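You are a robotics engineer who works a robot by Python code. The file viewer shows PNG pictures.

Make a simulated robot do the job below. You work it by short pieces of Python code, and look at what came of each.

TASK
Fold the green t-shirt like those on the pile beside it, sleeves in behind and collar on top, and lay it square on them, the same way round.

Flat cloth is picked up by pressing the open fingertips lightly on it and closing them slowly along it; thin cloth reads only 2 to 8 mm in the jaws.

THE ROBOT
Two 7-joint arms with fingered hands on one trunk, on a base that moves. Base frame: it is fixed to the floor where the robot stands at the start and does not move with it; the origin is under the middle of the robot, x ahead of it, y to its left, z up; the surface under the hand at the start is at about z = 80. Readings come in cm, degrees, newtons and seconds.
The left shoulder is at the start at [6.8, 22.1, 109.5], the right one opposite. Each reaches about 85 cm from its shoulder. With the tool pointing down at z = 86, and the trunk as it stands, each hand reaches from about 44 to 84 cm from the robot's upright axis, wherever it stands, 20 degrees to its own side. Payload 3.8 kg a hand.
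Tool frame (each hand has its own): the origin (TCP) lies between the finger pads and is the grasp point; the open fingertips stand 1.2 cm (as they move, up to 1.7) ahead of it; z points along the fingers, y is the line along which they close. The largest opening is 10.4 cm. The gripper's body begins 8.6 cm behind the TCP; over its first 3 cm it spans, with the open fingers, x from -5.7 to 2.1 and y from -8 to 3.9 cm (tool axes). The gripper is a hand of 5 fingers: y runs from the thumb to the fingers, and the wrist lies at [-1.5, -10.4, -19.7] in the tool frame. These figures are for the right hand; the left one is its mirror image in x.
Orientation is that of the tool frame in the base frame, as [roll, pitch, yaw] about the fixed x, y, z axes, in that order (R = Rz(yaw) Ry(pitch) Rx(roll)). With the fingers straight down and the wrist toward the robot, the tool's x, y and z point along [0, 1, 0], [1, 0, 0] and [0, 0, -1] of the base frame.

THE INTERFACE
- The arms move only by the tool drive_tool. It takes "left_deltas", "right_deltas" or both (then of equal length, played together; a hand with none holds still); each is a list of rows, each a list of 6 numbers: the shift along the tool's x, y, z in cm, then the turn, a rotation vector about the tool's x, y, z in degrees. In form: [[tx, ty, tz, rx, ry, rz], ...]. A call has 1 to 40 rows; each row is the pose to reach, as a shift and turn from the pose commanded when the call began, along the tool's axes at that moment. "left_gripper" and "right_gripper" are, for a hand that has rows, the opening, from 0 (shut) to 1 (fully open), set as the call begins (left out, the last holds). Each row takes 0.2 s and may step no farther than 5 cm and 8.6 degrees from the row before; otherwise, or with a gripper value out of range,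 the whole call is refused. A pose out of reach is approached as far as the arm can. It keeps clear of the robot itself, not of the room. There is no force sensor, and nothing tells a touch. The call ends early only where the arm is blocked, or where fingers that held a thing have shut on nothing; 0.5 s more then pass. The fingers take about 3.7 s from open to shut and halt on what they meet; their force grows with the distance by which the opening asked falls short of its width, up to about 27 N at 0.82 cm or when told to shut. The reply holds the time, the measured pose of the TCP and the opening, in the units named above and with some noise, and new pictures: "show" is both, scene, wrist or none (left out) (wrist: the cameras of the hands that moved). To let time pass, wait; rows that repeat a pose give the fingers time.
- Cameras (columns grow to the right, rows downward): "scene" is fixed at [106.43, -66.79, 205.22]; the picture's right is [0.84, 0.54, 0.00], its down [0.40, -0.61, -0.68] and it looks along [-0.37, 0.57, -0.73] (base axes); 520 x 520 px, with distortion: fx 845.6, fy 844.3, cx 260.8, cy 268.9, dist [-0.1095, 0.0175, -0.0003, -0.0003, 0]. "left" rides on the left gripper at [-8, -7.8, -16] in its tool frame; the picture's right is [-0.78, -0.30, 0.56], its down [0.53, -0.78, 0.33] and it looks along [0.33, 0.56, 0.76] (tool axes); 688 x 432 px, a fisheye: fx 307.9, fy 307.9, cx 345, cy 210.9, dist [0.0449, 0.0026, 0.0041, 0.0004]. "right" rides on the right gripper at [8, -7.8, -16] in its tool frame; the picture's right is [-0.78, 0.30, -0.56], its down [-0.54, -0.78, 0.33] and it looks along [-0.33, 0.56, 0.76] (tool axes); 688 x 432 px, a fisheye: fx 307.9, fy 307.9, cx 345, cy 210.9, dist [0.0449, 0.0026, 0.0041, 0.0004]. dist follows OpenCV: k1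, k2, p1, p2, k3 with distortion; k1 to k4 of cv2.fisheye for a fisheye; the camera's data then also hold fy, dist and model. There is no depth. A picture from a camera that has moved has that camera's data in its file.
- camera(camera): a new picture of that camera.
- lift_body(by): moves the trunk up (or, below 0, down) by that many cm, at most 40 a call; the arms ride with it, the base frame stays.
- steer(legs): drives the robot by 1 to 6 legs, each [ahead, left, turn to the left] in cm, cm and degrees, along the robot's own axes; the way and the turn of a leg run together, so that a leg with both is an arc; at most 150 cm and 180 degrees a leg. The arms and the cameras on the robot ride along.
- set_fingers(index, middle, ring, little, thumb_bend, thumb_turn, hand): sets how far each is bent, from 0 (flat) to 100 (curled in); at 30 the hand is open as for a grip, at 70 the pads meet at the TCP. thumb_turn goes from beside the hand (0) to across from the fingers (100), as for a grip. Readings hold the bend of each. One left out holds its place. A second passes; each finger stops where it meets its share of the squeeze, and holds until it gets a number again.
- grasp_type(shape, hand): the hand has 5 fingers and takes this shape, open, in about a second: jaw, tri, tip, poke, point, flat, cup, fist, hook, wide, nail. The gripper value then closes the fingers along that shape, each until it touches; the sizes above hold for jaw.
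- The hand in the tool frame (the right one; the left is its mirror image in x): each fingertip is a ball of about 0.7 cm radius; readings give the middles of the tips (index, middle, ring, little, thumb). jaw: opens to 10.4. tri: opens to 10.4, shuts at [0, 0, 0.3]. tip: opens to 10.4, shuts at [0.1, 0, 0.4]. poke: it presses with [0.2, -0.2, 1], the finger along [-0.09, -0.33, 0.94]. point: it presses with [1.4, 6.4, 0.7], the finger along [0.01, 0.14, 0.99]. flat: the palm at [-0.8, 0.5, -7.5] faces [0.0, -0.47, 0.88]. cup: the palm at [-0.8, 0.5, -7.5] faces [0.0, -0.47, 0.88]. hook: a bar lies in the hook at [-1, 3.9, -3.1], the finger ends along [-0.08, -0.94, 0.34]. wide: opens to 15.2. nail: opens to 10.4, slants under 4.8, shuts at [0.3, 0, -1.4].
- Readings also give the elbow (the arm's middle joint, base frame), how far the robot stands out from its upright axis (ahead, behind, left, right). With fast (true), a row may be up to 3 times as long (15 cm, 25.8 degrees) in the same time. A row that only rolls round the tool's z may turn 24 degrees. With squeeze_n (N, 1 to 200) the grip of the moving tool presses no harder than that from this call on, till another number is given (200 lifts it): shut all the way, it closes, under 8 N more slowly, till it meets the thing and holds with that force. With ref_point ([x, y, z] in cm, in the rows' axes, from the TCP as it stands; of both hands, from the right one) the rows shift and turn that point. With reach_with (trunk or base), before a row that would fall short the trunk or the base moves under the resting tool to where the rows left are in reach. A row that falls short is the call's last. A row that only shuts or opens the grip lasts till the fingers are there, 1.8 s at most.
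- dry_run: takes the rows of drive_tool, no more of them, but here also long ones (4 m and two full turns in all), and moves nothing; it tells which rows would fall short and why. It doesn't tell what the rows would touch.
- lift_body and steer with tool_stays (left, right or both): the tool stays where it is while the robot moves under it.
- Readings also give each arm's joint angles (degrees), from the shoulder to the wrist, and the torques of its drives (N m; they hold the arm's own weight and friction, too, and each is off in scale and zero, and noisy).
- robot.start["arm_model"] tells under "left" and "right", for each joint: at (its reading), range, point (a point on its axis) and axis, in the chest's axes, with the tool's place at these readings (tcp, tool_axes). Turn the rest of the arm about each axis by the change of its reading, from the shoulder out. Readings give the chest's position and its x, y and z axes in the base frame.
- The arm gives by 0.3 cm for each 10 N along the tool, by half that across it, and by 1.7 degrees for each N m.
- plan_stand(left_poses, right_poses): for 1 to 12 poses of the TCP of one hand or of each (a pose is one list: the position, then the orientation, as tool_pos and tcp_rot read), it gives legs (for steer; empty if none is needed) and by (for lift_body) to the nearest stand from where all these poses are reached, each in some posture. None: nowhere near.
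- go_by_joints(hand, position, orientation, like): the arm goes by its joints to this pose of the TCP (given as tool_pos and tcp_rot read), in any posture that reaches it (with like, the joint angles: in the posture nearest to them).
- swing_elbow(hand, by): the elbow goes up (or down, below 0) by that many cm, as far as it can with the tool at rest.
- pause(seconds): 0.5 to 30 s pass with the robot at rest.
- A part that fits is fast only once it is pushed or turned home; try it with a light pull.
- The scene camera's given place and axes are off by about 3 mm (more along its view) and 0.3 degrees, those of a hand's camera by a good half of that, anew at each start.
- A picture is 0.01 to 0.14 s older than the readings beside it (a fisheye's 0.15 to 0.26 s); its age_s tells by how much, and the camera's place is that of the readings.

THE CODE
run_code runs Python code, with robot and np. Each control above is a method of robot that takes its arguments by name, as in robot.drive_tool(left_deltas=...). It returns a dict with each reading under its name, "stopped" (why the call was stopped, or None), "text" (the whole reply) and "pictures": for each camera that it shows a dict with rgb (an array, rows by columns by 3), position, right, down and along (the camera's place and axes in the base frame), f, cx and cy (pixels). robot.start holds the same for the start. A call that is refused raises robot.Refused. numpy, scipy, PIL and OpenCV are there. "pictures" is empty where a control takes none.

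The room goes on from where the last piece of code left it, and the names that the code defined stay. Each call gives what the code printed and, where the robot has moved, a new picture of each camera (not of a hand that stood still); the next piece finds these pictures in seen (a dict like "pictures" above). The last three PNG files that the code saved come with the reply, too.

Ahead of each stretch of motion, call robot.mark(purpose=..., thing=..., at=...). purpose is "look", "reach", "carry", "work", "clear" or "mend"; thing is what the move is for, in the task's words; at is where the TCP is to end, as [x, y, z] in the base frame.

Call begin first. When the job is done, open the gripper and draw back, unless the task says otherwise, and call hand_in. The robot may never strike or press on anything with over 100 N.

Request:
begin()

```text
The code runs in /workdir/runs/start0.
t: 0.0
left_tool_pos: [49.08, 33.55, 109.65]
left_tcp_rot: [-179.9, 0.2, 89.9]
left_gripper_width: 10.38
left_shape: jaw
left_bend: [30.0, 30.0, 30.0, 30.0, 30.0, 97.0]
left_fingertips: [[-0.6, 5.8, 0.32], [1.1, 5.83, 0.41], [2.82, 6.02, -0.03], [4.29, 5.67, -1.89], [-0.01, -5.9, 0.22]]
left_joint angles: [83.4, 72.1, -33.1, 111.8, 77.6, -98.1, 31.0]
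left_joint torques: [10.22, 2.76, 7.06, -0.05, -0.42, 0.7, 0.07]
left_elbow: [17.49, 49.39, 108.49]
right_tool_pos: [55.42, -6.3, 105.78]
right_tcp_rot: [179.7, 0.1, 90.0]
right_gripper_width: 10.37
right_shape: jaw
right_bend: [30.0, 30.0, 30.0, 30.0, 30.0, 97.0]
right_fingertips: [[0.63, 5.79, 0.23], [-1.11, 5.93, 0.34], [-2.83, 5.92, -0.04], [-4.34, 5.69, -1.92], [-0.01, -5.95, 0.22]]
right_joint angles: [100.8, 30.5, -62.3, 102.0, -120.8, 101.4, -119.8]
right_joint torques: [19.3, 2.44, 4.85, 2.5, -0.58, -0.42, -0.08]
right_elbow: [33.27, -34.7, 110.49]
trunk travel left (down, up): [-17.8, 27.8]
robot x, y, heading: [-0.08, -0.01, -0.1]
stands out: [63.0, 32.0, 57.0, 42.0]
chest position: [2.88, 0.01, 110.25]
chest axes: [[0.9794, 0.0, -0.2019], [0.0, 1.0, -0.0001], [0.2019, 0.0001, 0.9794]]
at 0 s; pictures: scene, right, left
```

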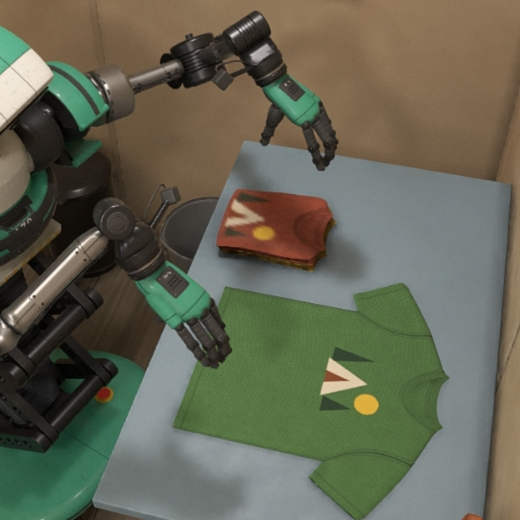

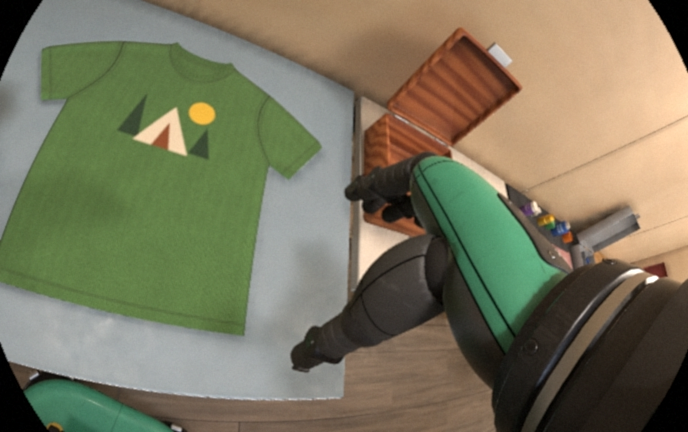

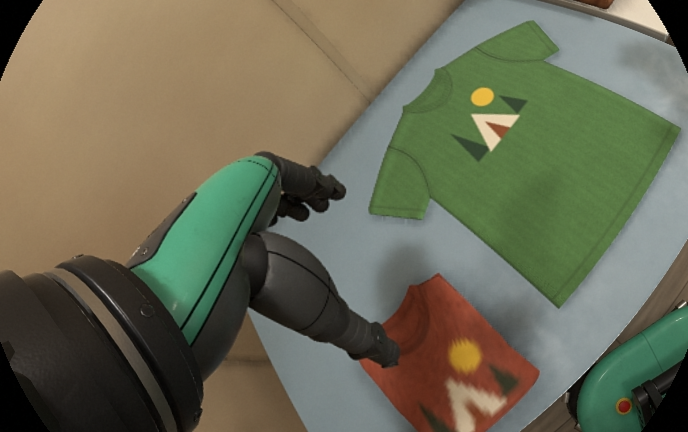

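```python
import cv2, json
from PIL import Image
st=robot.start
print(st.keys())
for k,p in st['pictures'].items():
    print(k,{a:(b if a!='rgb' else b.shape) for a,b in p.items()})
print(st['arm_model'])
print(st['text'])
```

```text
dict_keys(['stopped', 'text', 't', 'left_tool_pos', 'left_tcp_rot', 'left_gripper_width', 'left_shape', 'left_bend', 'left_fingertips', 'left_joint angles', 'left_joint torques', 'left_elbow', 'right_tool_pos', 'right_tcp_rot', 'right_gripper_width', 'right_shape', 'right_bend', 'right_fingertips', 'right_joint angles', 'right_joint torques', 'right_elbow', 'trunk travel left (down, up)', 'robot x, y, heading', 'stands out', 'chest position', 'chest axes', 'pictures', 'arm_model'])
scene {'position': array([106.43, -66.79, 205.22]), 'right': array([0.8404, 0.542 , 0.    ]), 'down': array([ 0.3962, -0.6142, -0.6825]), 'along': array([-0.3699,  0.5735, -0.7309]), 'f': 845.6, 'cx': 260.8, 'cy': 268.9, 'fy': 844.3, 'dist': array([-0.1095,  0.0175, -0.0003, -0.0003,  0.    ]), 'model': 'radial', 'age_s': 0.114, 'rgb': (520, 520, 3)}
right {'position': array([ 47.51,   1.8 , 121.71]), 'right': array([ 0.2923, -0.7762,  0.5586]), 'down': array([-0.7751, -0.5344, -0.337 ]), 'along': array([ 0.5601, -0.3345, -0.7579]), 'f': 307.9, 'cx': 345.0, 'cy': 210.9, 'fy': 307.9, 'dist': array([0.0449, 0.0026, 0.0041, 0.0004]), 'model': 'fisheye', 'age_s': 0.211, 'rgb': (432, 688, 3)}
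left {'position': array([ 41.26,  25.62, 125.75]), 'right': array([-0.298 , -0.7768, -0.5548]), 'down': array([-0.7763,  0.5355, -0.3327]), 'along': array([ 0.5555,  0.3316, -0.7626]), 'f': 307.9, 'cx': 345.0, 'cy': 210.9, 'fy': 307.9, 'dist': array([0.0449, 0.0026, 0.0041, 0.0004]), 'model': 'fisheye', 'age_s': 0.24, 'rgb': (432, 688, 3)}
{'left': {'at': [83.4, 72.05, -33.07, 111.77, 77.62, -98.14, 31.05], 'range': [[-66.0, 170.0], [-23.0, 147.0], [-147.0, 147.0], [2.0, 144.0], [-164.0, 164.0], [-115.0, 115.0], [-172.0, 172.0]], 'point': [[3.96, 15.2, 0.02], [3.96, 22.1, 0.02], [6.64, 30.44, -0.29], [14.71, 49.38, 1.28], [21.0, 46.47, 9.7], [31.14, 35.12, 26.0], [35.26, 35.1, 22.36]], 'axis': [[0.0, -1.0, -0.0001], [0.1146, -0.0001, 0.9934], [-0.3061, -0.9513, 0.0353], [0.7294, -0.2582, -0.6335], [-0.4547, 0.509, -0.7309], [-0.3429, -0.8574, -0.3838], [-0.7494, 0.0033, 0.6622]], 'slides': [False, False, False, False, False, False, False], 'tcp': [45.31, 33.54, 8.77], 'tool_axes': [[0.0016, 1.0, -0.0031], [0.9798, -0.001, 0.2], [0.2, -0.0034, -0.9798]]}, 'right': {'at': [100.77, 30.54, -62.28, 101.97, -120.85, 101.39, -119.83], 'range': [[-66.0, 170.0], [-23.0, 147.0], [-147.0, 147.0], [2.0, 144.0], [-164.0, 164.0], [-115.0, 115.0], [-172.0, 172.0]], 'point': [[3.96, -15.22, 0.02], [3.96, -22.12, 0.02], [11.38, -26.57, 1.43], [29.72, -34.7, 6.33], [34.19, -26.77, 12.33], [38.01, -7.79, 23.39], [42.16, -7.79, 19.78]], 'axis': [[0.0, -1.0, -0.0001], [0.1871, 0.0001, -0.9823], [0.8461, -0.5081, 0.1611], [-0.3978, -0.4008, 0.8253], [0.1716, 0.8512, 0.496], [-0.5698, 0.4965, -0.6549], [0.754, -0.0012, -0.6569]], 'slides': [False, False, False, False, False, False, False], 'tcp': [52.31, -6.32, 6.25], 'tool_axes': [[0.0001, 1.0, -0.0016], [0.9784, 0.0002, 0.2068], [0.2068, -0.0016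, -0.9784]]}}
t: 0.0
left_tool_pos: [49.08, 33.55, 109.65]
left_tcp_rot: [-179.9, 0.2, 89.9]
left_gripper_width: 10.38
left_shape: jaw
left_bend: [30.0, 30.0, 30.0, 30.0, 30.0, 97.0]
left_fingertips: [[-0.6, 5.8, 0.32], [1.1, 5.83, 0.41], [2.82, 6.02, -0.03], [4.29, 5.67, -1.89], [-0.01, -5.9, 0.22]]
left_joint angles: [83.4, 72.1, -33.1, 111.8, 77.6, -98.1, 31.0]
left_joint torques: [10.22, 2.76, 7.06, -0.05, -0.42, 0.7, 0.07]
left_elbow: [17.49, 49.39, 108.49]
right_tool_pos: [55.42, -6.3, 105.78]
right_tcp_rot: [179.7, 0.1, 90.0]
right_gripper_width: 10.37
right_shape: jaw
right_bend: [30.0, 30.0, 30.0, 30.0, 30.0, 97.0]
right_fingertips: [[0.63, 5.79, 0.23], [-1.11, 5.93, 0.34], [-2.83, 5.92, -0.04], [-4.34, 5.69, -1.92], [-0.01, -5.95, 0.22]]
right_joint angles: [100.8, 30.5, -62.3, 102.0, -120.8, 101.4, -119.8]
right_joint torques: [19.3, 2.44, 4.85, 2.5, -0.58, -0.42, -0.08]
right_elbow: [33.27, -34.7, 110.49]
trunk travel left (down, up): [-17.8, 27.8]
robot x, y, heading: [-0.08, -0.01, -0.1]
stands out: [63.0, 32.0, 57.0, 42.0]
chest position: [2.88, 0.01, 110.25]
chest axes: [[0.9794, 0.0, -0.2019], [0.0, 1.0, -0.0001], [0.2019, 0.0001, 0.9794]]
at 0 s; pictures: none, as the robot has not moved
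```

```python
def proj(p,P):
    P=np.asarray(P,float); d=P-p['position']
    x=d@p['right']; y=d@p['down']; z=d@p['along']
    k=p['dist']
    if p['model']=='fisheye':
        r=np.hypot(x,y); th=np.arctan2(r,z)
        td=th*(1+k[0]*th**2+k[1]*th**4+k[2]*th**6+k[3]*th**8)
        s=td/np.maximum(r,1e-9)
        return np.stack([p['f']*x*s+p['cx'],p['fy']*y*s+p['cy']],-1)
    a=x/z;b=y/z;r2=a*a+b*b
    rad=1+k[0]*r2+k[1]*r2**2+k[4]*r2**3
    u=a*rad+2*k[2]*a*b+k[3]*(r2+2*a*a); v=b*rad+k[2]*(r2+2*b*b)+2*k[3]*a*b
    return np.stack([p['f']*u+p['cx'],p['fy']*v+p['cy']],-1)
def ray(p,uv):
    K=np.array([[p['f'],0,p['cx']],[0,p['fy'],p['cy']],[0,0,1.]])
    pt=np.array(uv,float).reshape(1,1,2)
    if p['model']=='fisheye': n=cv2.fisheye.undistortPoints(pt,K,np.array(p['dist'],float))
    else: n=cv2.undistortPoints(pt,K,np.array(p['dist'],float))
    a,b=n.ravel()
    d=a*p['right']+b*p['down']+p['along']
    return d/np.linalg.norm(d)
def hit(p,uv,z=80):
    d=ray(p,uv); t=(z-p['position'][2])/d[2]
    return p['position']+t*d
def tri(obs):
    A=np.zeros((3,3));b=np.zeros(3)
    for p,uv in obs:
        d=ray(p,uv);M=np.eye(3)-np.outer(d,d);A+=M;b+=M@p['position']
    X=np.linalg.solve(A,b)
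    return X,[np.round(proj(p,X)-uv,1) for p,uv in obs]
def ortho(p,z=80,xr=(25,115),yr=(-55,65),s=8,grid=True):
    # picture: up = +x, left = +y
    xs=np.arange(xr[1],xr[0],-1/s); ys=np.arange(yr[1],yr[0],-1/s)
    X,Y=np.meshgrid(xs,ys,indexing='ij')
    uv=proj(p,np.stack([X,Y,np.full_like(X,z)],-1)).astype(np.float32)
    im=cv2.remap(p['rgb'],uv[...,0],uv[...,1],cv2.INTER_CUBIC)
    im=np.ascontiguousarray(im)
    if grid:
        ov=im.copy()
        for x in range(int(np.ceil(xr[0]/10)*10),int(xr[1])+1,10):
            r=int((xr[1]-x)*s); cv2.line(ov,(0,r),(im.shape[1],r),(255,255,255),1); cv2.putText(im,str(x),(2,r-2),0,0.45,(255,255,0),1);cv2.putText(ov,str(x),(2,r-2),0,0.45,(255,255,0),1)
        for y in range(int(np.ceil(yr[0]/10)*10),int(yr[1])+1,10):
            c=int((yr[1]-y)*s); cv2.line(ov,(c,0),(c,im.shape[0]),(255,255,255),1); cv2.putText(im,str(y),(c+2,12),0,0.45,(255,255,0),1);cv2.putText(ov,str(y),(c+2,12),0,0.45,(255,255,0),1)
        im=cv2.addWeighted(im,0.65,ov,0.35,0)
    return im
def save(im,n): Image.fromarray(im).save(n)
def big(p,n,box=None,k=3):
    im=p['rgb']
    if box: im=im[box[1]:box[3],box[0]:box[2]]
    save(cv2.resize(im,None,fx=k,fy=k,interpolation=cv2.INTER_CUBIC),n)
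P0=st['pictures']
for k in P0: save(ortho(P0[k]),f'o_{k}.png')
```

```text
at 0 s; pictures: o_scene.png, o_right.png, o_left.png
```

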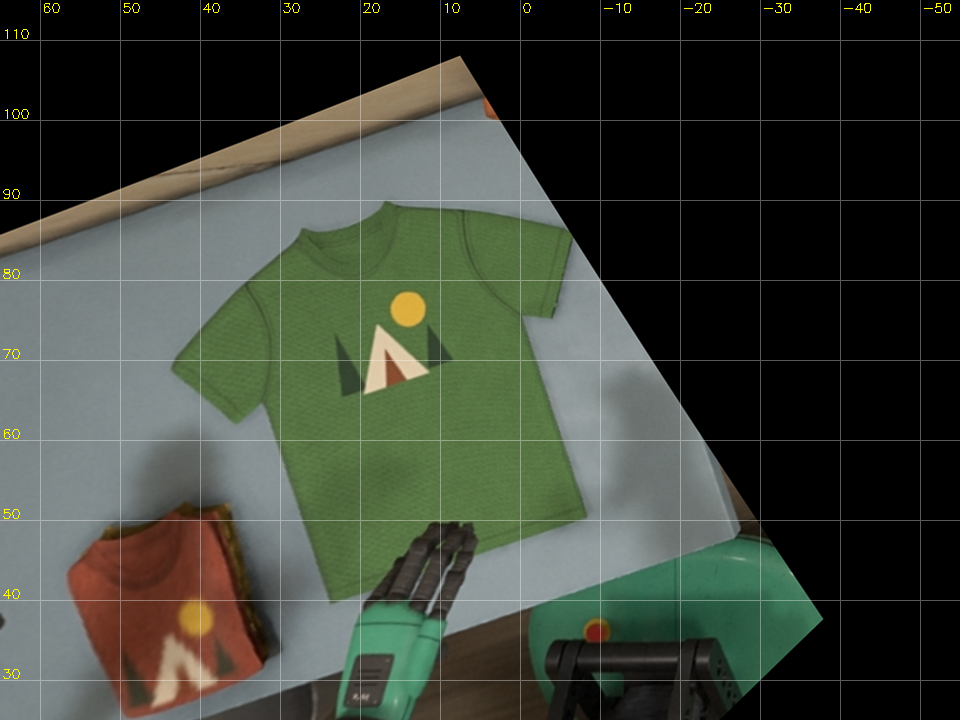

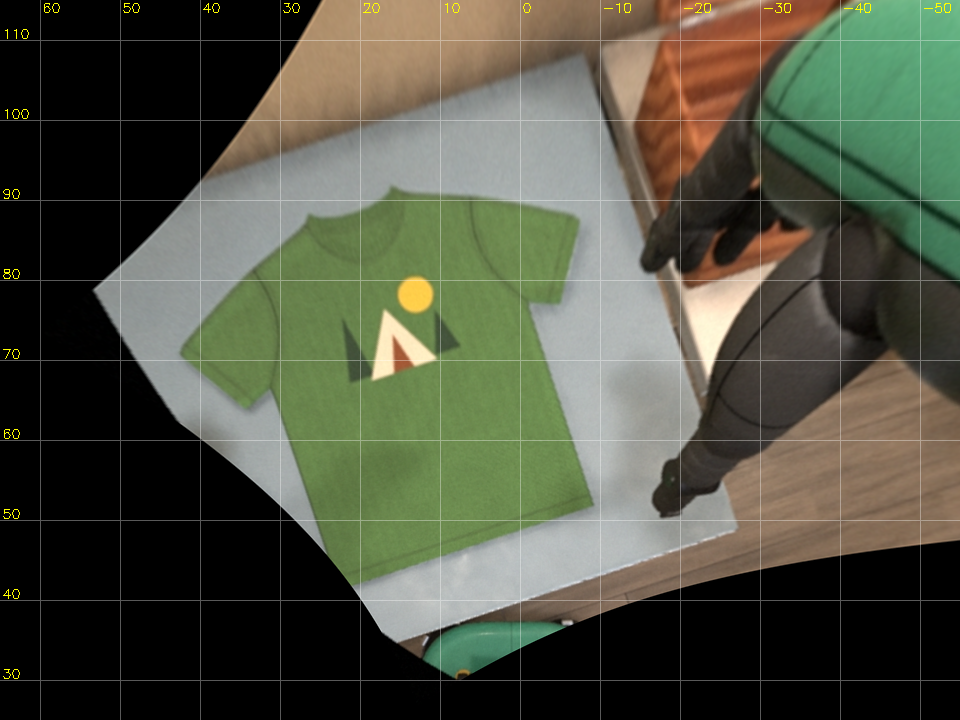

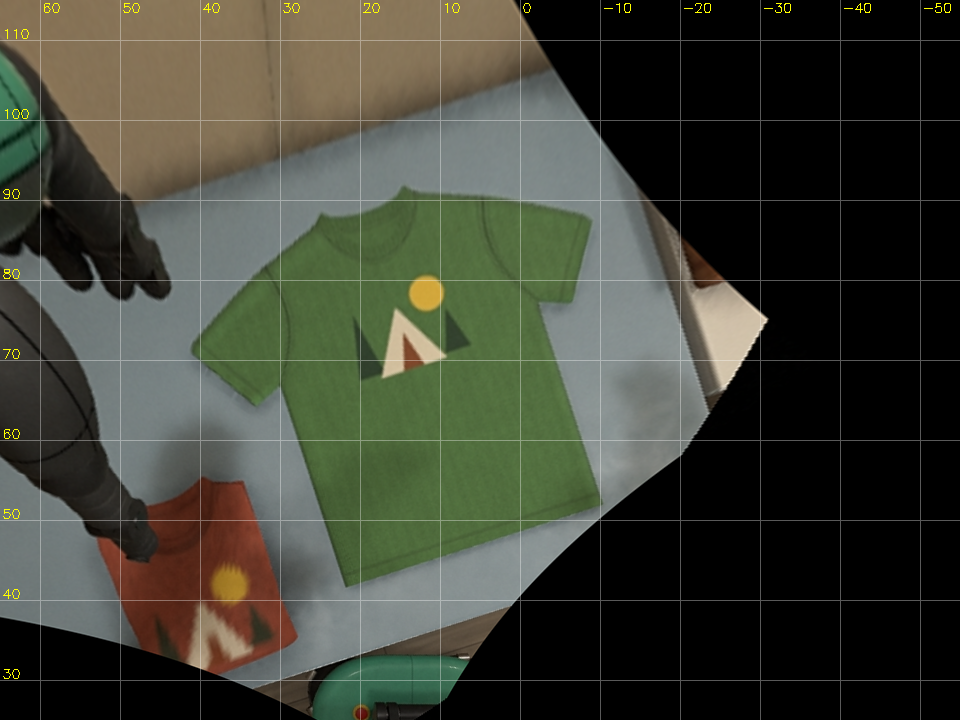

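```python
big(P0['scene'],'a.png',(200,170,360,290),7)
big(P0['left'],'b.png',(340,250,560,432),5)
big(P0['scene'],'c.png',(150,260,470,520),4)
```

```text
at 0 s; pictures: a.png, b.png, c.png
```

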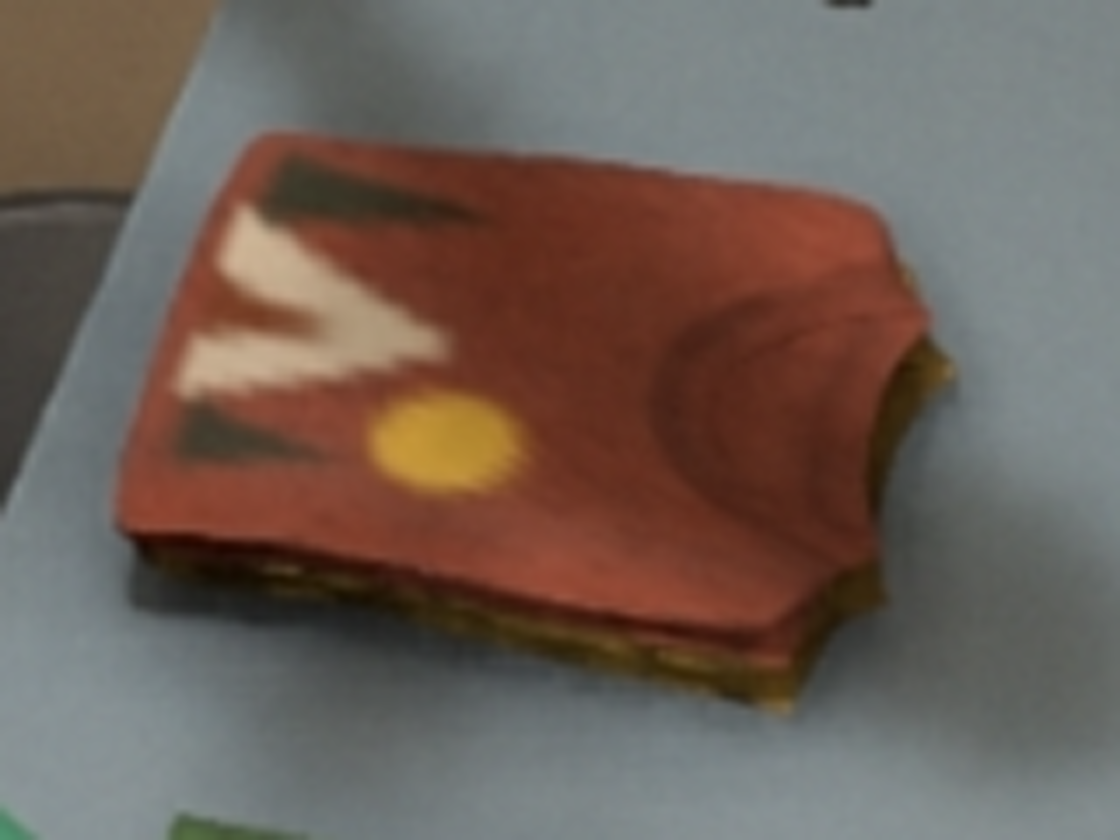

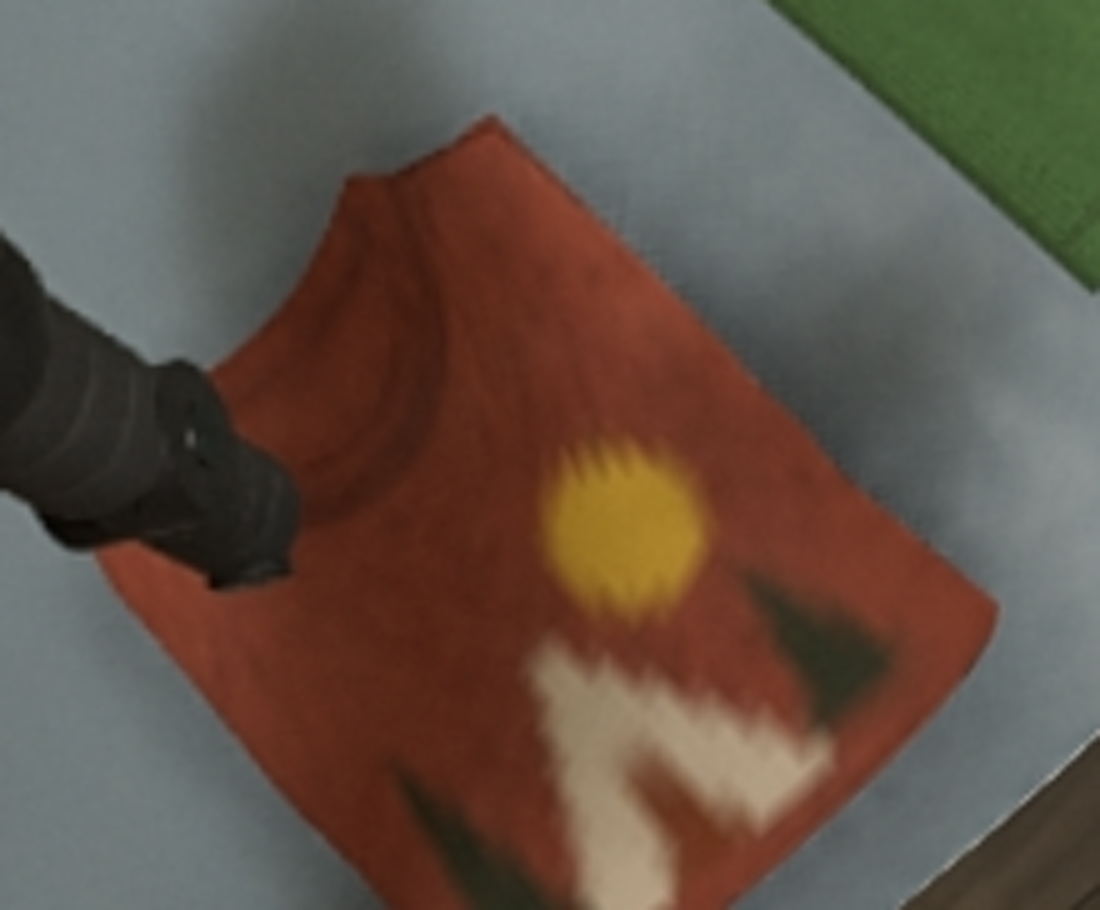

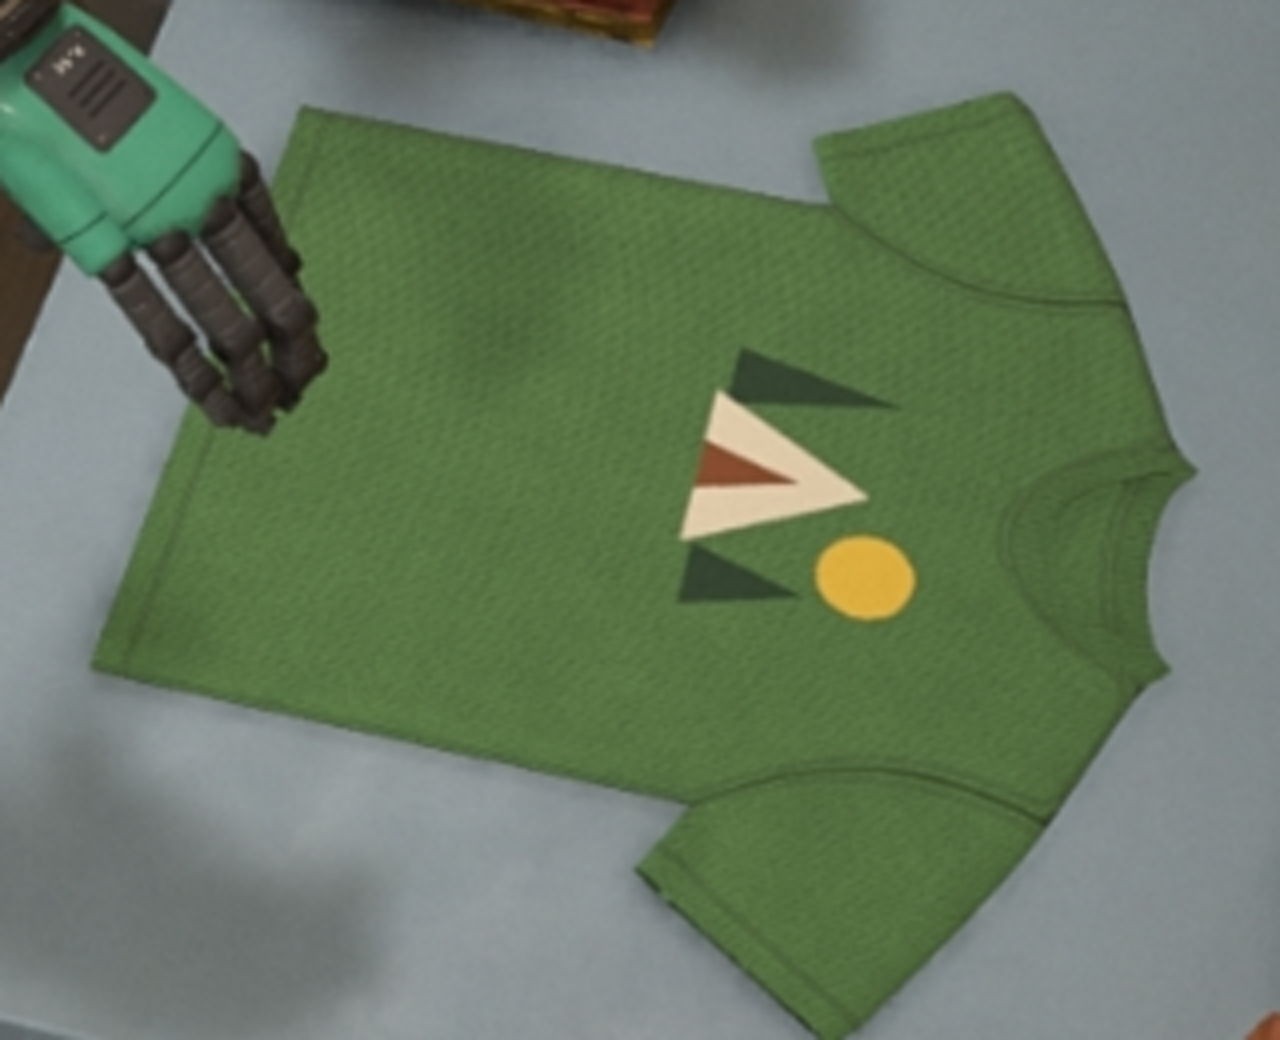

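```python
def blob(p,near,lo,hi,r=20):
    im=p['rgb']; h=cv2.cvtColor(im,cv2.COLOR_RGB2HSV)
    m=cv2.inRange(h,np.array(lo),np.array(hi))
    M=np.zeros_like(m); cv2.circle(M,tuple(int(v) for v in near),r,255,-1); m&=M
    ys,xs=np.nonzero(m); return np.array([xs.mean(),ys.mean()])
Y=((15,120,130),(32,255,255))
s,r,l=P0['scene'],P0['right'],P0['left']
a=[(s,blob(s,(366,404),*Y)),(r,blob(r,(202,113),*Y)),(l,blob(l,(482,97),*Y))]
print('sun',tri(a), tri(a[:2])[0], tri(a[1:])[0],tri([a[0],a[2]])[0])
print('red sun',tri([(s,blob(s,(264,233),*Y,r=14)),(l,blob(l,(465,356),*Y,r=22))]))
f=lambda x,y:(150+x/4-0.375,260+y/4-0.375)
for n,o in dict(hemL=[(s,f(303,106)),(l,(560,307))],hemR=[(s,f(91,666)),(l,(681,129)),(r,(244.5,335))],
 colL=[(s,f(1197,470)),(l,(403,107)),(r,(177,43))],colR=[(s,f(1171,671)),(l,(435,69)),(r,(232,63))],
 pitL=[(s,f(831,205)),(l,(430,197)),(r,(66,99))],pitR=[(s,f(690,803)),(l,(545,60)),(r,(269,167))],
 cuffLlo=[(s,f(814,139)),(l,(423,219)),(r,(43,100))],cuffRlo=[(s,f(636,871)),(l,(559,50)),(r,(288,178))],
 cuffLhi=[(s,f(1015,93)),(l,(369,213)),(r,(41,48))],cuffRhi=[(l,(532,21)),(r,(321,147))],
 tabcorner=[(s,(93,503)),(r,(344,398))]).items():
    print(n,tri(o))
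fa=lambda x,y:(200+x/7-0.43,170+y/7-0.43); fb=lambda x,y:(340+x/5-.4,250+y/5-.4)
for n,o in dict(pileBR=[(s,fa(120,525)),(l,fb(998,605))],pileTR=[(s,fa(768,625)),(l,fb(492,118))],pileCol=[(s,fa(875,552)),(l,fb(348,178))]).items(): print(n,tri(o))
```

```text
sun (array([76.78193097, 12.53262627, 82.02229877]), [array([-1.1,  0.4]), array([ 0.5, -0.4]), array([-1. ,  0.3])]) [76.85567235 12.69270894 81.86103578] [76.43766578 12.46456737 82.34720917] [76.82454791 12.49803749 82.08130239]
red sun (array([41.72968794, 34.55698593, 87.02714639]), [array([ 0.4, -0.1]), array([0.6, 0.3])])
hemL (array([41.45911162, 21.67206612, 82.97210478]), [array([1.1, 0.1]), array([1.6, 0.8])])
hemR (array([51.49219856, -8.91923034, 81.76569572]), [array([1.8, 0.2]), array([ 0.2, -0.5]), array([-0.2,  2.3])])
colL (array([86.56172234, 25.39594795, 81.72317161]), [array([-2.5,  2. ]), array([-2.2,  0.2]), array([ 0.2, -0.8])])
colR (array([90.05386251, 15.25107734, 81.78375055]), [array([-2.1,  1.2]), array([-1.8,  0.1]), array([ 0.3, -0.3])])
pitL (array([65.56680814, 29.92943367, 82.3465414 ]), [array([-1.4,  1.5]), array([-0.5,  0.6]), array([-0.2, -2.3])])
pitR (array([75.80726619, -1.14198626, 81.7543841 ]), [array([-1.9,  0.2]), array([-1.8,  0.4]), array([ 0.9, -0.1])])
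cuffLlo (array([63.06360532, 32.60085594, 82.59415804]), [array([-1.9,  2.8]), array([-1.2, -0.6]), array([-2.6, -2.4])])
cuffRlo (array([75.78698366, -4.79696268, 81.84558611]), [array([ 0.2, -0.6]), array([-1.2,  0.1]), array([1. , 1.7])])
cuffLhi (array([69.72349571, 40.79164862, 82.3662786 ]), [array([-2.4,  2.5]), array([-2.3,  0.5]), array([ 0.1, -1.8])])
cuffRhi (array([85.04675058, -6.83485666, 82.36738473]), [array([-0.3, -0.4]), array([-0.3,  0.5])])
tabcorner (array([ 48.72439893, -27.26531849,  80.45652461]), [array([0.6, 0.2]), array([0.2, 0.7])])
pileBR (array([35.94612749, 27.26806531, 86.64858386]), [array([2.2, 0.2]), array([3.2, 2. ])])
pileTR (array([52.88542237, 33.44184913, 86.73513869]), [array([-0.4,  0.2]), array([-0.6, -0.1])])
pileCol (array([53.64659799, 38.00886364, 86.06779181]), [array([-0.7,  0.4]), array([-1.1, -0.2])])
at 0 s; pictures: none, as the robot has not moved
```

```python
import time
big(P0['scene'],'a.png',(0,260,260,520),4)
big(P0['right'],'b.png',(0,250,400,432),3)
big(P0['left'],'c.png',(488,200,688,432),4)
```

```text
at 0 s; pictures: a.png, b.png, c.png
```

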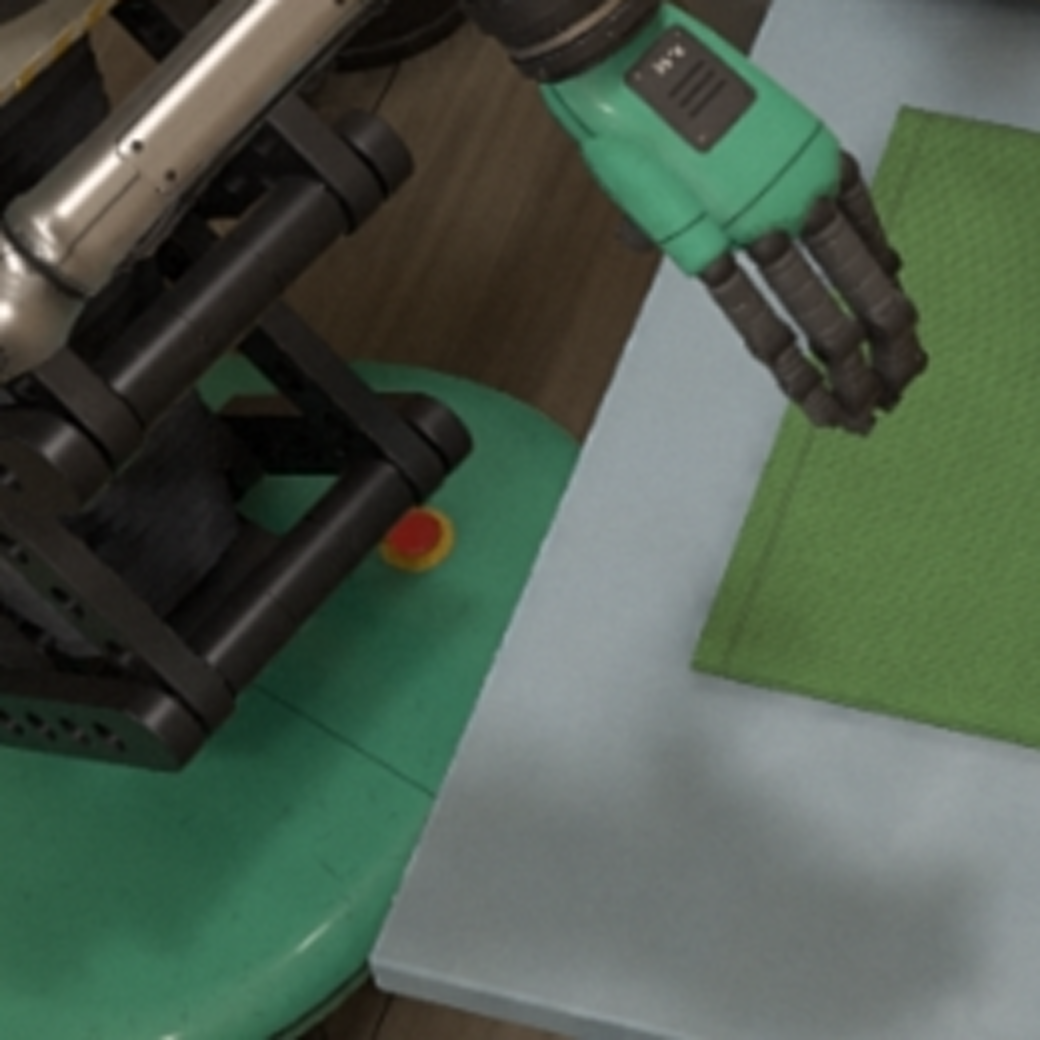

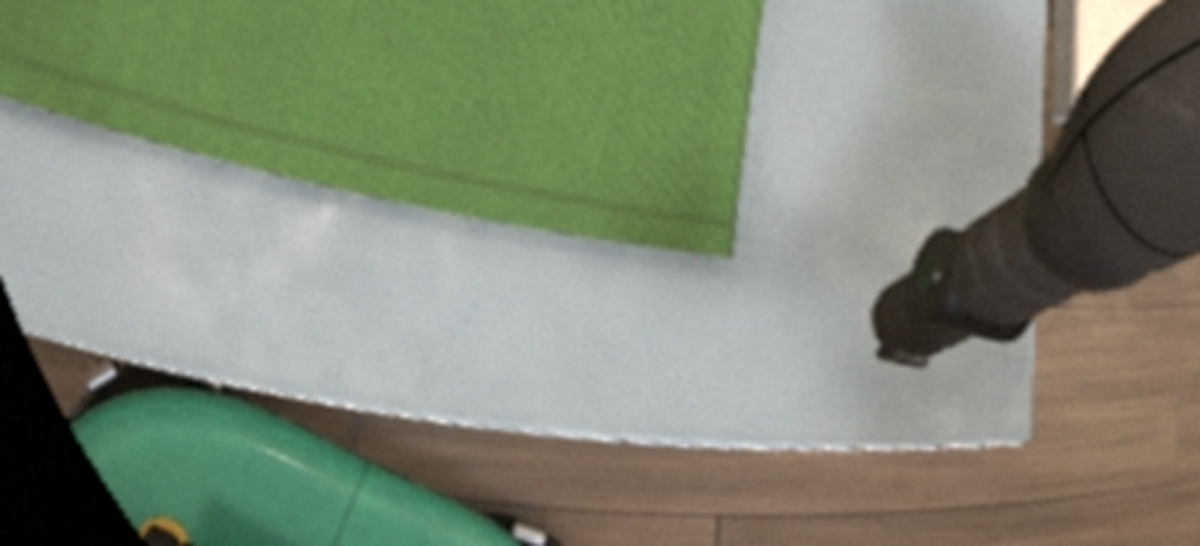

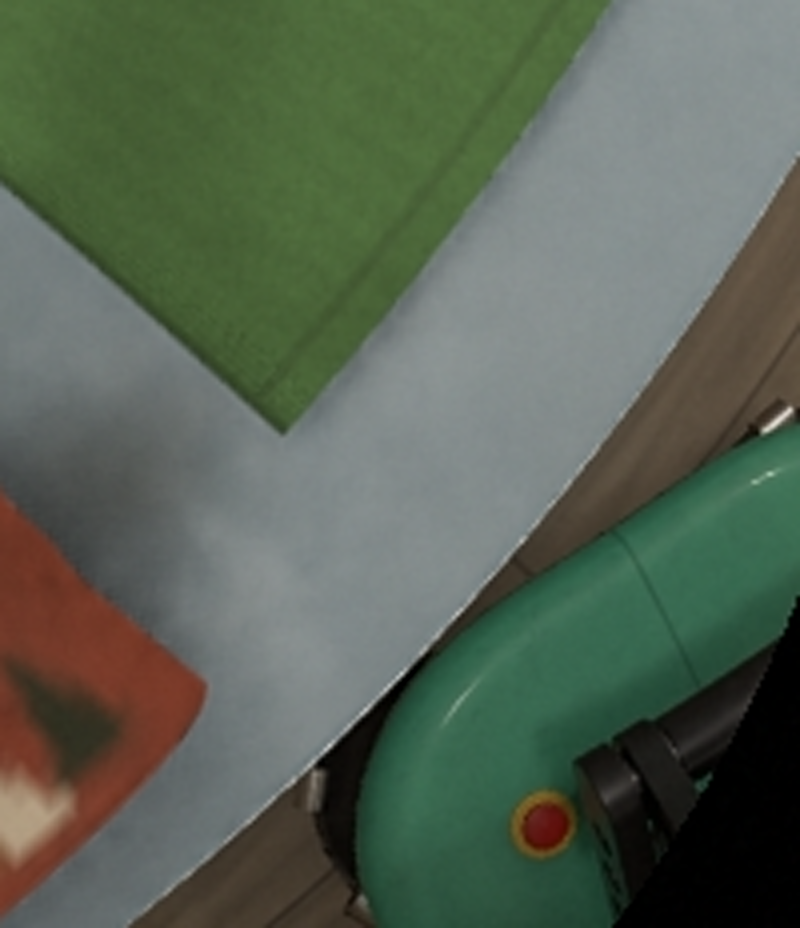

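```python
from scipy.spatial.transform import Rotation as Rot
print('button',tri([(s,(418/4-.4,260+540/4-.4)),(l,(488+545/4-.4,200+826/4-.4))]))
print('tab corner',tri([(s,(371/4-.4,260+962/4-.4)),(r,(1029/3-.33,250+441/3-.33))]))
# symmetric bars: ends at +-y
for nm,(A,B) in dict(low=((445,425),(180,735)),up=((385,150),(95,440))).items():
    A=(A[0]/4,260+A[1]/4);B=(B[0]/4,260+B[1]/4)
    for z in range(30,100,1):
        a,b=hit(s,A,z),hit(s,B,z)
        if abs(a[1]+b[1])<1.0: print(nm,z,a.round(1),b.round(1))
for uv in [(488+615/4,200+530/4),(488+450/4,200+645/4),(488+790/4,200+425/4)]: print('base',hit(l,uv,28).round(1))
for z in (80,81,82):
    print(z,'front',[hit(s,q,z).round(1) for q in [(93,500.4),(145,371),(193,260),(244,141)]],[hit(r,q,z).round(1) for q in [(10,361.3),(200,396),(343,397)]],[hit(l,q,z).round(1) for q in [(520.5,431.5),(619,334),(687.5,239)]])
print('back',hit(s,(511,185),81),hit(r,(355,92),81))
def Rz(a): return Rot.from_euler('z',a,degrees=True).as_matrix()
R0=np.array([[0,1,0],[1,0,0],[0,0,-1.]]).T
def rpy(R): return Rot.from_matrix(R).as_euler('xyz',degrees=True)
for hand in ('left','right'):
  for yaw in (-72,-27,18,63,108):
    pose=[88.5,10.3,83]+list(rpy(Rz(yaw)@R0))
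    o=robot.plan_stand(**{hand+'_poses':[pose]})
    print(hand,yaw,o['text'][:300])
```

```text
button (array([ 8.48449811, 13.39454348, 29.77556434]), [array([1.5, 0.6]), array([1.1, 1. ])])
tab corner (array([ 48.64922131, -26.92299644,  80.71117783]), [array([2. , 0.5]), array([0.5, 2.1])])
low 47 [14.  12.5 47. ] [ 15.2 -11.6  47. ]
low 48 [14.6 12.  48. ] [ 15.8 -12.   48. ]
low 49 [15.1 11.5 49. ] [ 16.4 -12.3  49. ]
up 73 [15.1 11.5 73. ] [ 15.4 -10.6  73. ]
up 74 [15.8 10.9 74. ] [ 16.1 -11.   74. ]
base [23.5 -0.  28. ]
base [22.9 13.9 28. ]
base [ 22.3 -14.8  28. ]
80 front [array([ 48.1, -26.8,  80. ]), array([39.1, -1.5, 80. ]), array([30., 26., 80.]), array([17.2, 64.2, 80. ])] [array([34.8, 15.1, 80. ]), array([42.2, -7.1, 80. ]), array([ 48.9, -27.3,  80. ])] [array([28.8, 33.4, 80. ]), array([34.5, 16.4, 80. ]), array([39.3,  1.2, 80. ])]
81 front [array([ 48.6, -27.1,  81. ]), array([39.7, -2. , 81. ]), array([30.6, 25.3, 81. ]), array([17.9, 63.1, 81. ])] [array([35.1, 14.8, 81. ]), array([42.3, -6.9, 81. ]), array([ 48.9, -26.6,  81. ])] [array([29.1, 33.2, 81. ]), array([34.6, 16.6, 81. ]), array([39.3,  1.7, 81. ])]
82 front [array([ 49. , -27.4,  82. ]), array([40.2, -2.5, 82. ]), array([31.3, 24.6, 82. ]), array([18.7, 62.1, 82. ])] [array([35.4, 14.5, 82. ]), array([42.5, -6.7, 82. ]), array([ 48.9, -25.9,  82. ])] [array([29.4, 33. , 82. ]), array([34.8, 16.8, 82. ]), array([39.3,  2.2, 82. ])]
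back [76.7463062  82.74364157 81.        ] [107.13248904  -7.99837085  81.        ]
left -72 legs: [[22.5, 0.0, 0.0], [0.0, 0.0, -30.0]]
by: 0.0
left -27 legs: [[15.0, 0.0, 0.0], [0.0, 0.0, -15.0]]
by: -10.0
left 18 legs: [[22.5, -7.5, 0.0]]
by: 0.0
left 63 legs: [[22.5, -15.0, 0.0]]
by: -10.0
left 108 legs: [[30.0, -22.5, 0.0], [0.0, 0.0, -15.0]]
by: 0.0
right -72 legs: [[15.0, 7.5, 0.0], [0.0, 0.0, 60.0]]
by: 0.0
right -27 legs: [[22.5, 15.0, 0.0], [0.0, 0.0, 15.0]]
by: 0.0
right 18 legs: [[22.5, 7.5, 0.0], [0.0, 0.0, 15.0]]
by: 0.0
right 63 legs: [[22.5, 0.0, 0.0], [0.0, 0.0, 15.0]]
by: -10.0
right 108 legs: [[22.5, 0.0, 0.0], [0.0, 0.0, 60.0]]
by: 0.0
at 0 s; pictures: scene
```

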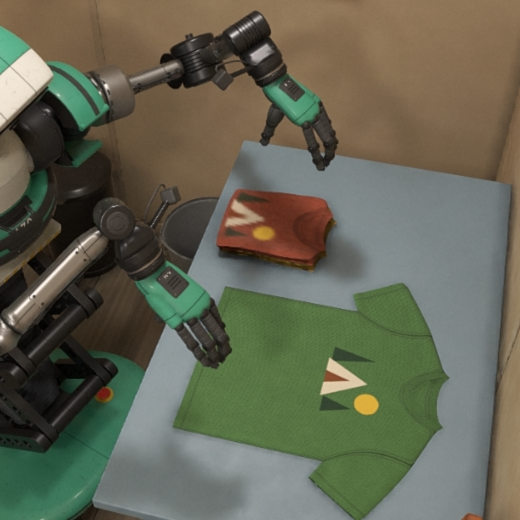

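```python
from scipy.spatial.transform import Slerp
TH=18.4
U=np.array([np.cos(np.radians(TH)),np.sin(np.radians(TH)),0]);V=np.array([-U[1],U[0],0]);Z=np.array([0,0,1.])
def W(u,v,z): return u*U+v*V+z*Z
def UV(p): p=np.asarray(p);return np.array([p@U,p@V,p[2]])
def rot(ax,a): return Rot.from_rotvec(np.asarray(ax)*np.radians(a)).as_matrix()
def ori(yaw,lean_v=0,lean_u=0):
    # lean_v>0: top of hand leans to +v ; lean_u>0: top of hand leans to +u
    return rot(U,-lean_v)@rot(V,lean_u)@Rz(TH+yaw)@R0
def pose_of(o,h): return (np.array(o[h+'_tool_pos']),Rot.from_euler('xyz',o[h+'_tcp_rot'],degrees=True).as_matrix())
def deltas(c,poses):
    p0,Ra=c
    return [list(map(float,np.r_[Ra.T@(p-p0),np.degrees(Rot.from_matrix(Ra.T@R).as_rotvec())])) for p,R in poses]
cmd={h:pose_of(st,h) for h in ('left','right')}
def to_stand(pose,stand):
    # pose as the robot at the origin would see it, were it at stand (x,y,heading)
    Q=Rz(-stand[2]); return (Q@(pose[0]-np.array([stand[0],stand[1],0])),Q@pose[1])
def test(stand,L,Rr,show=True):
    o=robot.dry_run(left_deltas=deltas(cmd['left'],[to_stand(p,stand) for p in L]),right_deltas=deltas(cmd['right'],[to_stand(p,stand) for p in Rr]))
    if show: print(o['text'])
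    return o
def path(u,yaw,sgn,vg,lean_u=0,tilt=20):
    pts=[(vg,92,0),(vg,82.5,0),(vg+sgn*3,118,0),(vg+sgn*19,97,0),(vg+sgn*4,84,-sgn*tilt),(vg+sgn*1,83,-sgn*tilt)]
    return [(W(u,v,z),ori(yaw,t,lean_u)) for v,z,t in pts]
for name,stand,L,Rr in [
 ('Lfar',(*W(12,-4,0)[:2],0),path(84.5,-80,1,-18,-10),path(48.5,80,1,-18)),
 ('Rfar',(*W(12,-14,0)[:2],36),path(48.5,-80,1,-18),path(84.5,80,1,-18,-10)),
]:
    print(name); o=test(stand,L,Rr)
print(o.keys())
```

```text
Lfar
left hand would fall short: row 3, 4 (row 3: the arm is stretched; short by 7.1 cm and 0.0 degrees; another posture of the arm reaches the last pose; with reach_with the robot looks for a place from which the rows are in reach)
right hand would fall short: row 1, 2, 3, 4, 5, 6 (row 1: joint 7 at its end (1 is at the shoulder); short by 7.7 cm and 35.0 degrees; another posture of the arm reaches the last pose; with reach_with the robot looks for a place from which the rows are in reach)
left fingertips at the last pose, as now bent (base frame): [[75.0, 5.6, 80.8], [76.6, 6.2, 81.1], [78.1, 6.7, 81.8], [79.2, 6.9, 84.0], [70.2, 15.6, 84.7]]
right fingertips at the last pose, as now bent (base frame): [[37.3, 4.6, 84.8], [39.0, 5.0, 84.6], [40.7, 5.1, 84.9], [42.4, 4.6, 86.5], [39.4, -6.3, 80.9]]
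Rfar
right hand would fall short: row 1, 2, 3, 4, 5, 6 (row 1: joint 7 at its end (1 is at the shoulder); short by 11.9 cm and 28.0 degrees; another posture of the arm reaches the last pose; with reach_with the robot looks for a place from which the rows are in reach)
left fingertips at the last pose, as now bent (base frame): [[32.6, -19.1, 80.8], [34.3, -19.4, 80.7], [35.9, -19.9, 81.2], [37.3, -20.5, 83.2], [34.6, -8.3, 84.8]]
right fingertips at the last pose, as now bent (base frame): [[70.3, -19.6, 84.8], [71.8, -20.4, 84.9], [73.2, -21.4, 85.5], [73.8, -22.8, 87.3], [65.6, -29.6, 80.7]]
dict_keys(['stopped', 'text', 'right hand would fall short', 'left fingertips at the last pose, as now bent (base frame)', 'right fingertips at the last pose, as now bent (base frame)', 'pictures'])
at 0 s; pictures: scene
```

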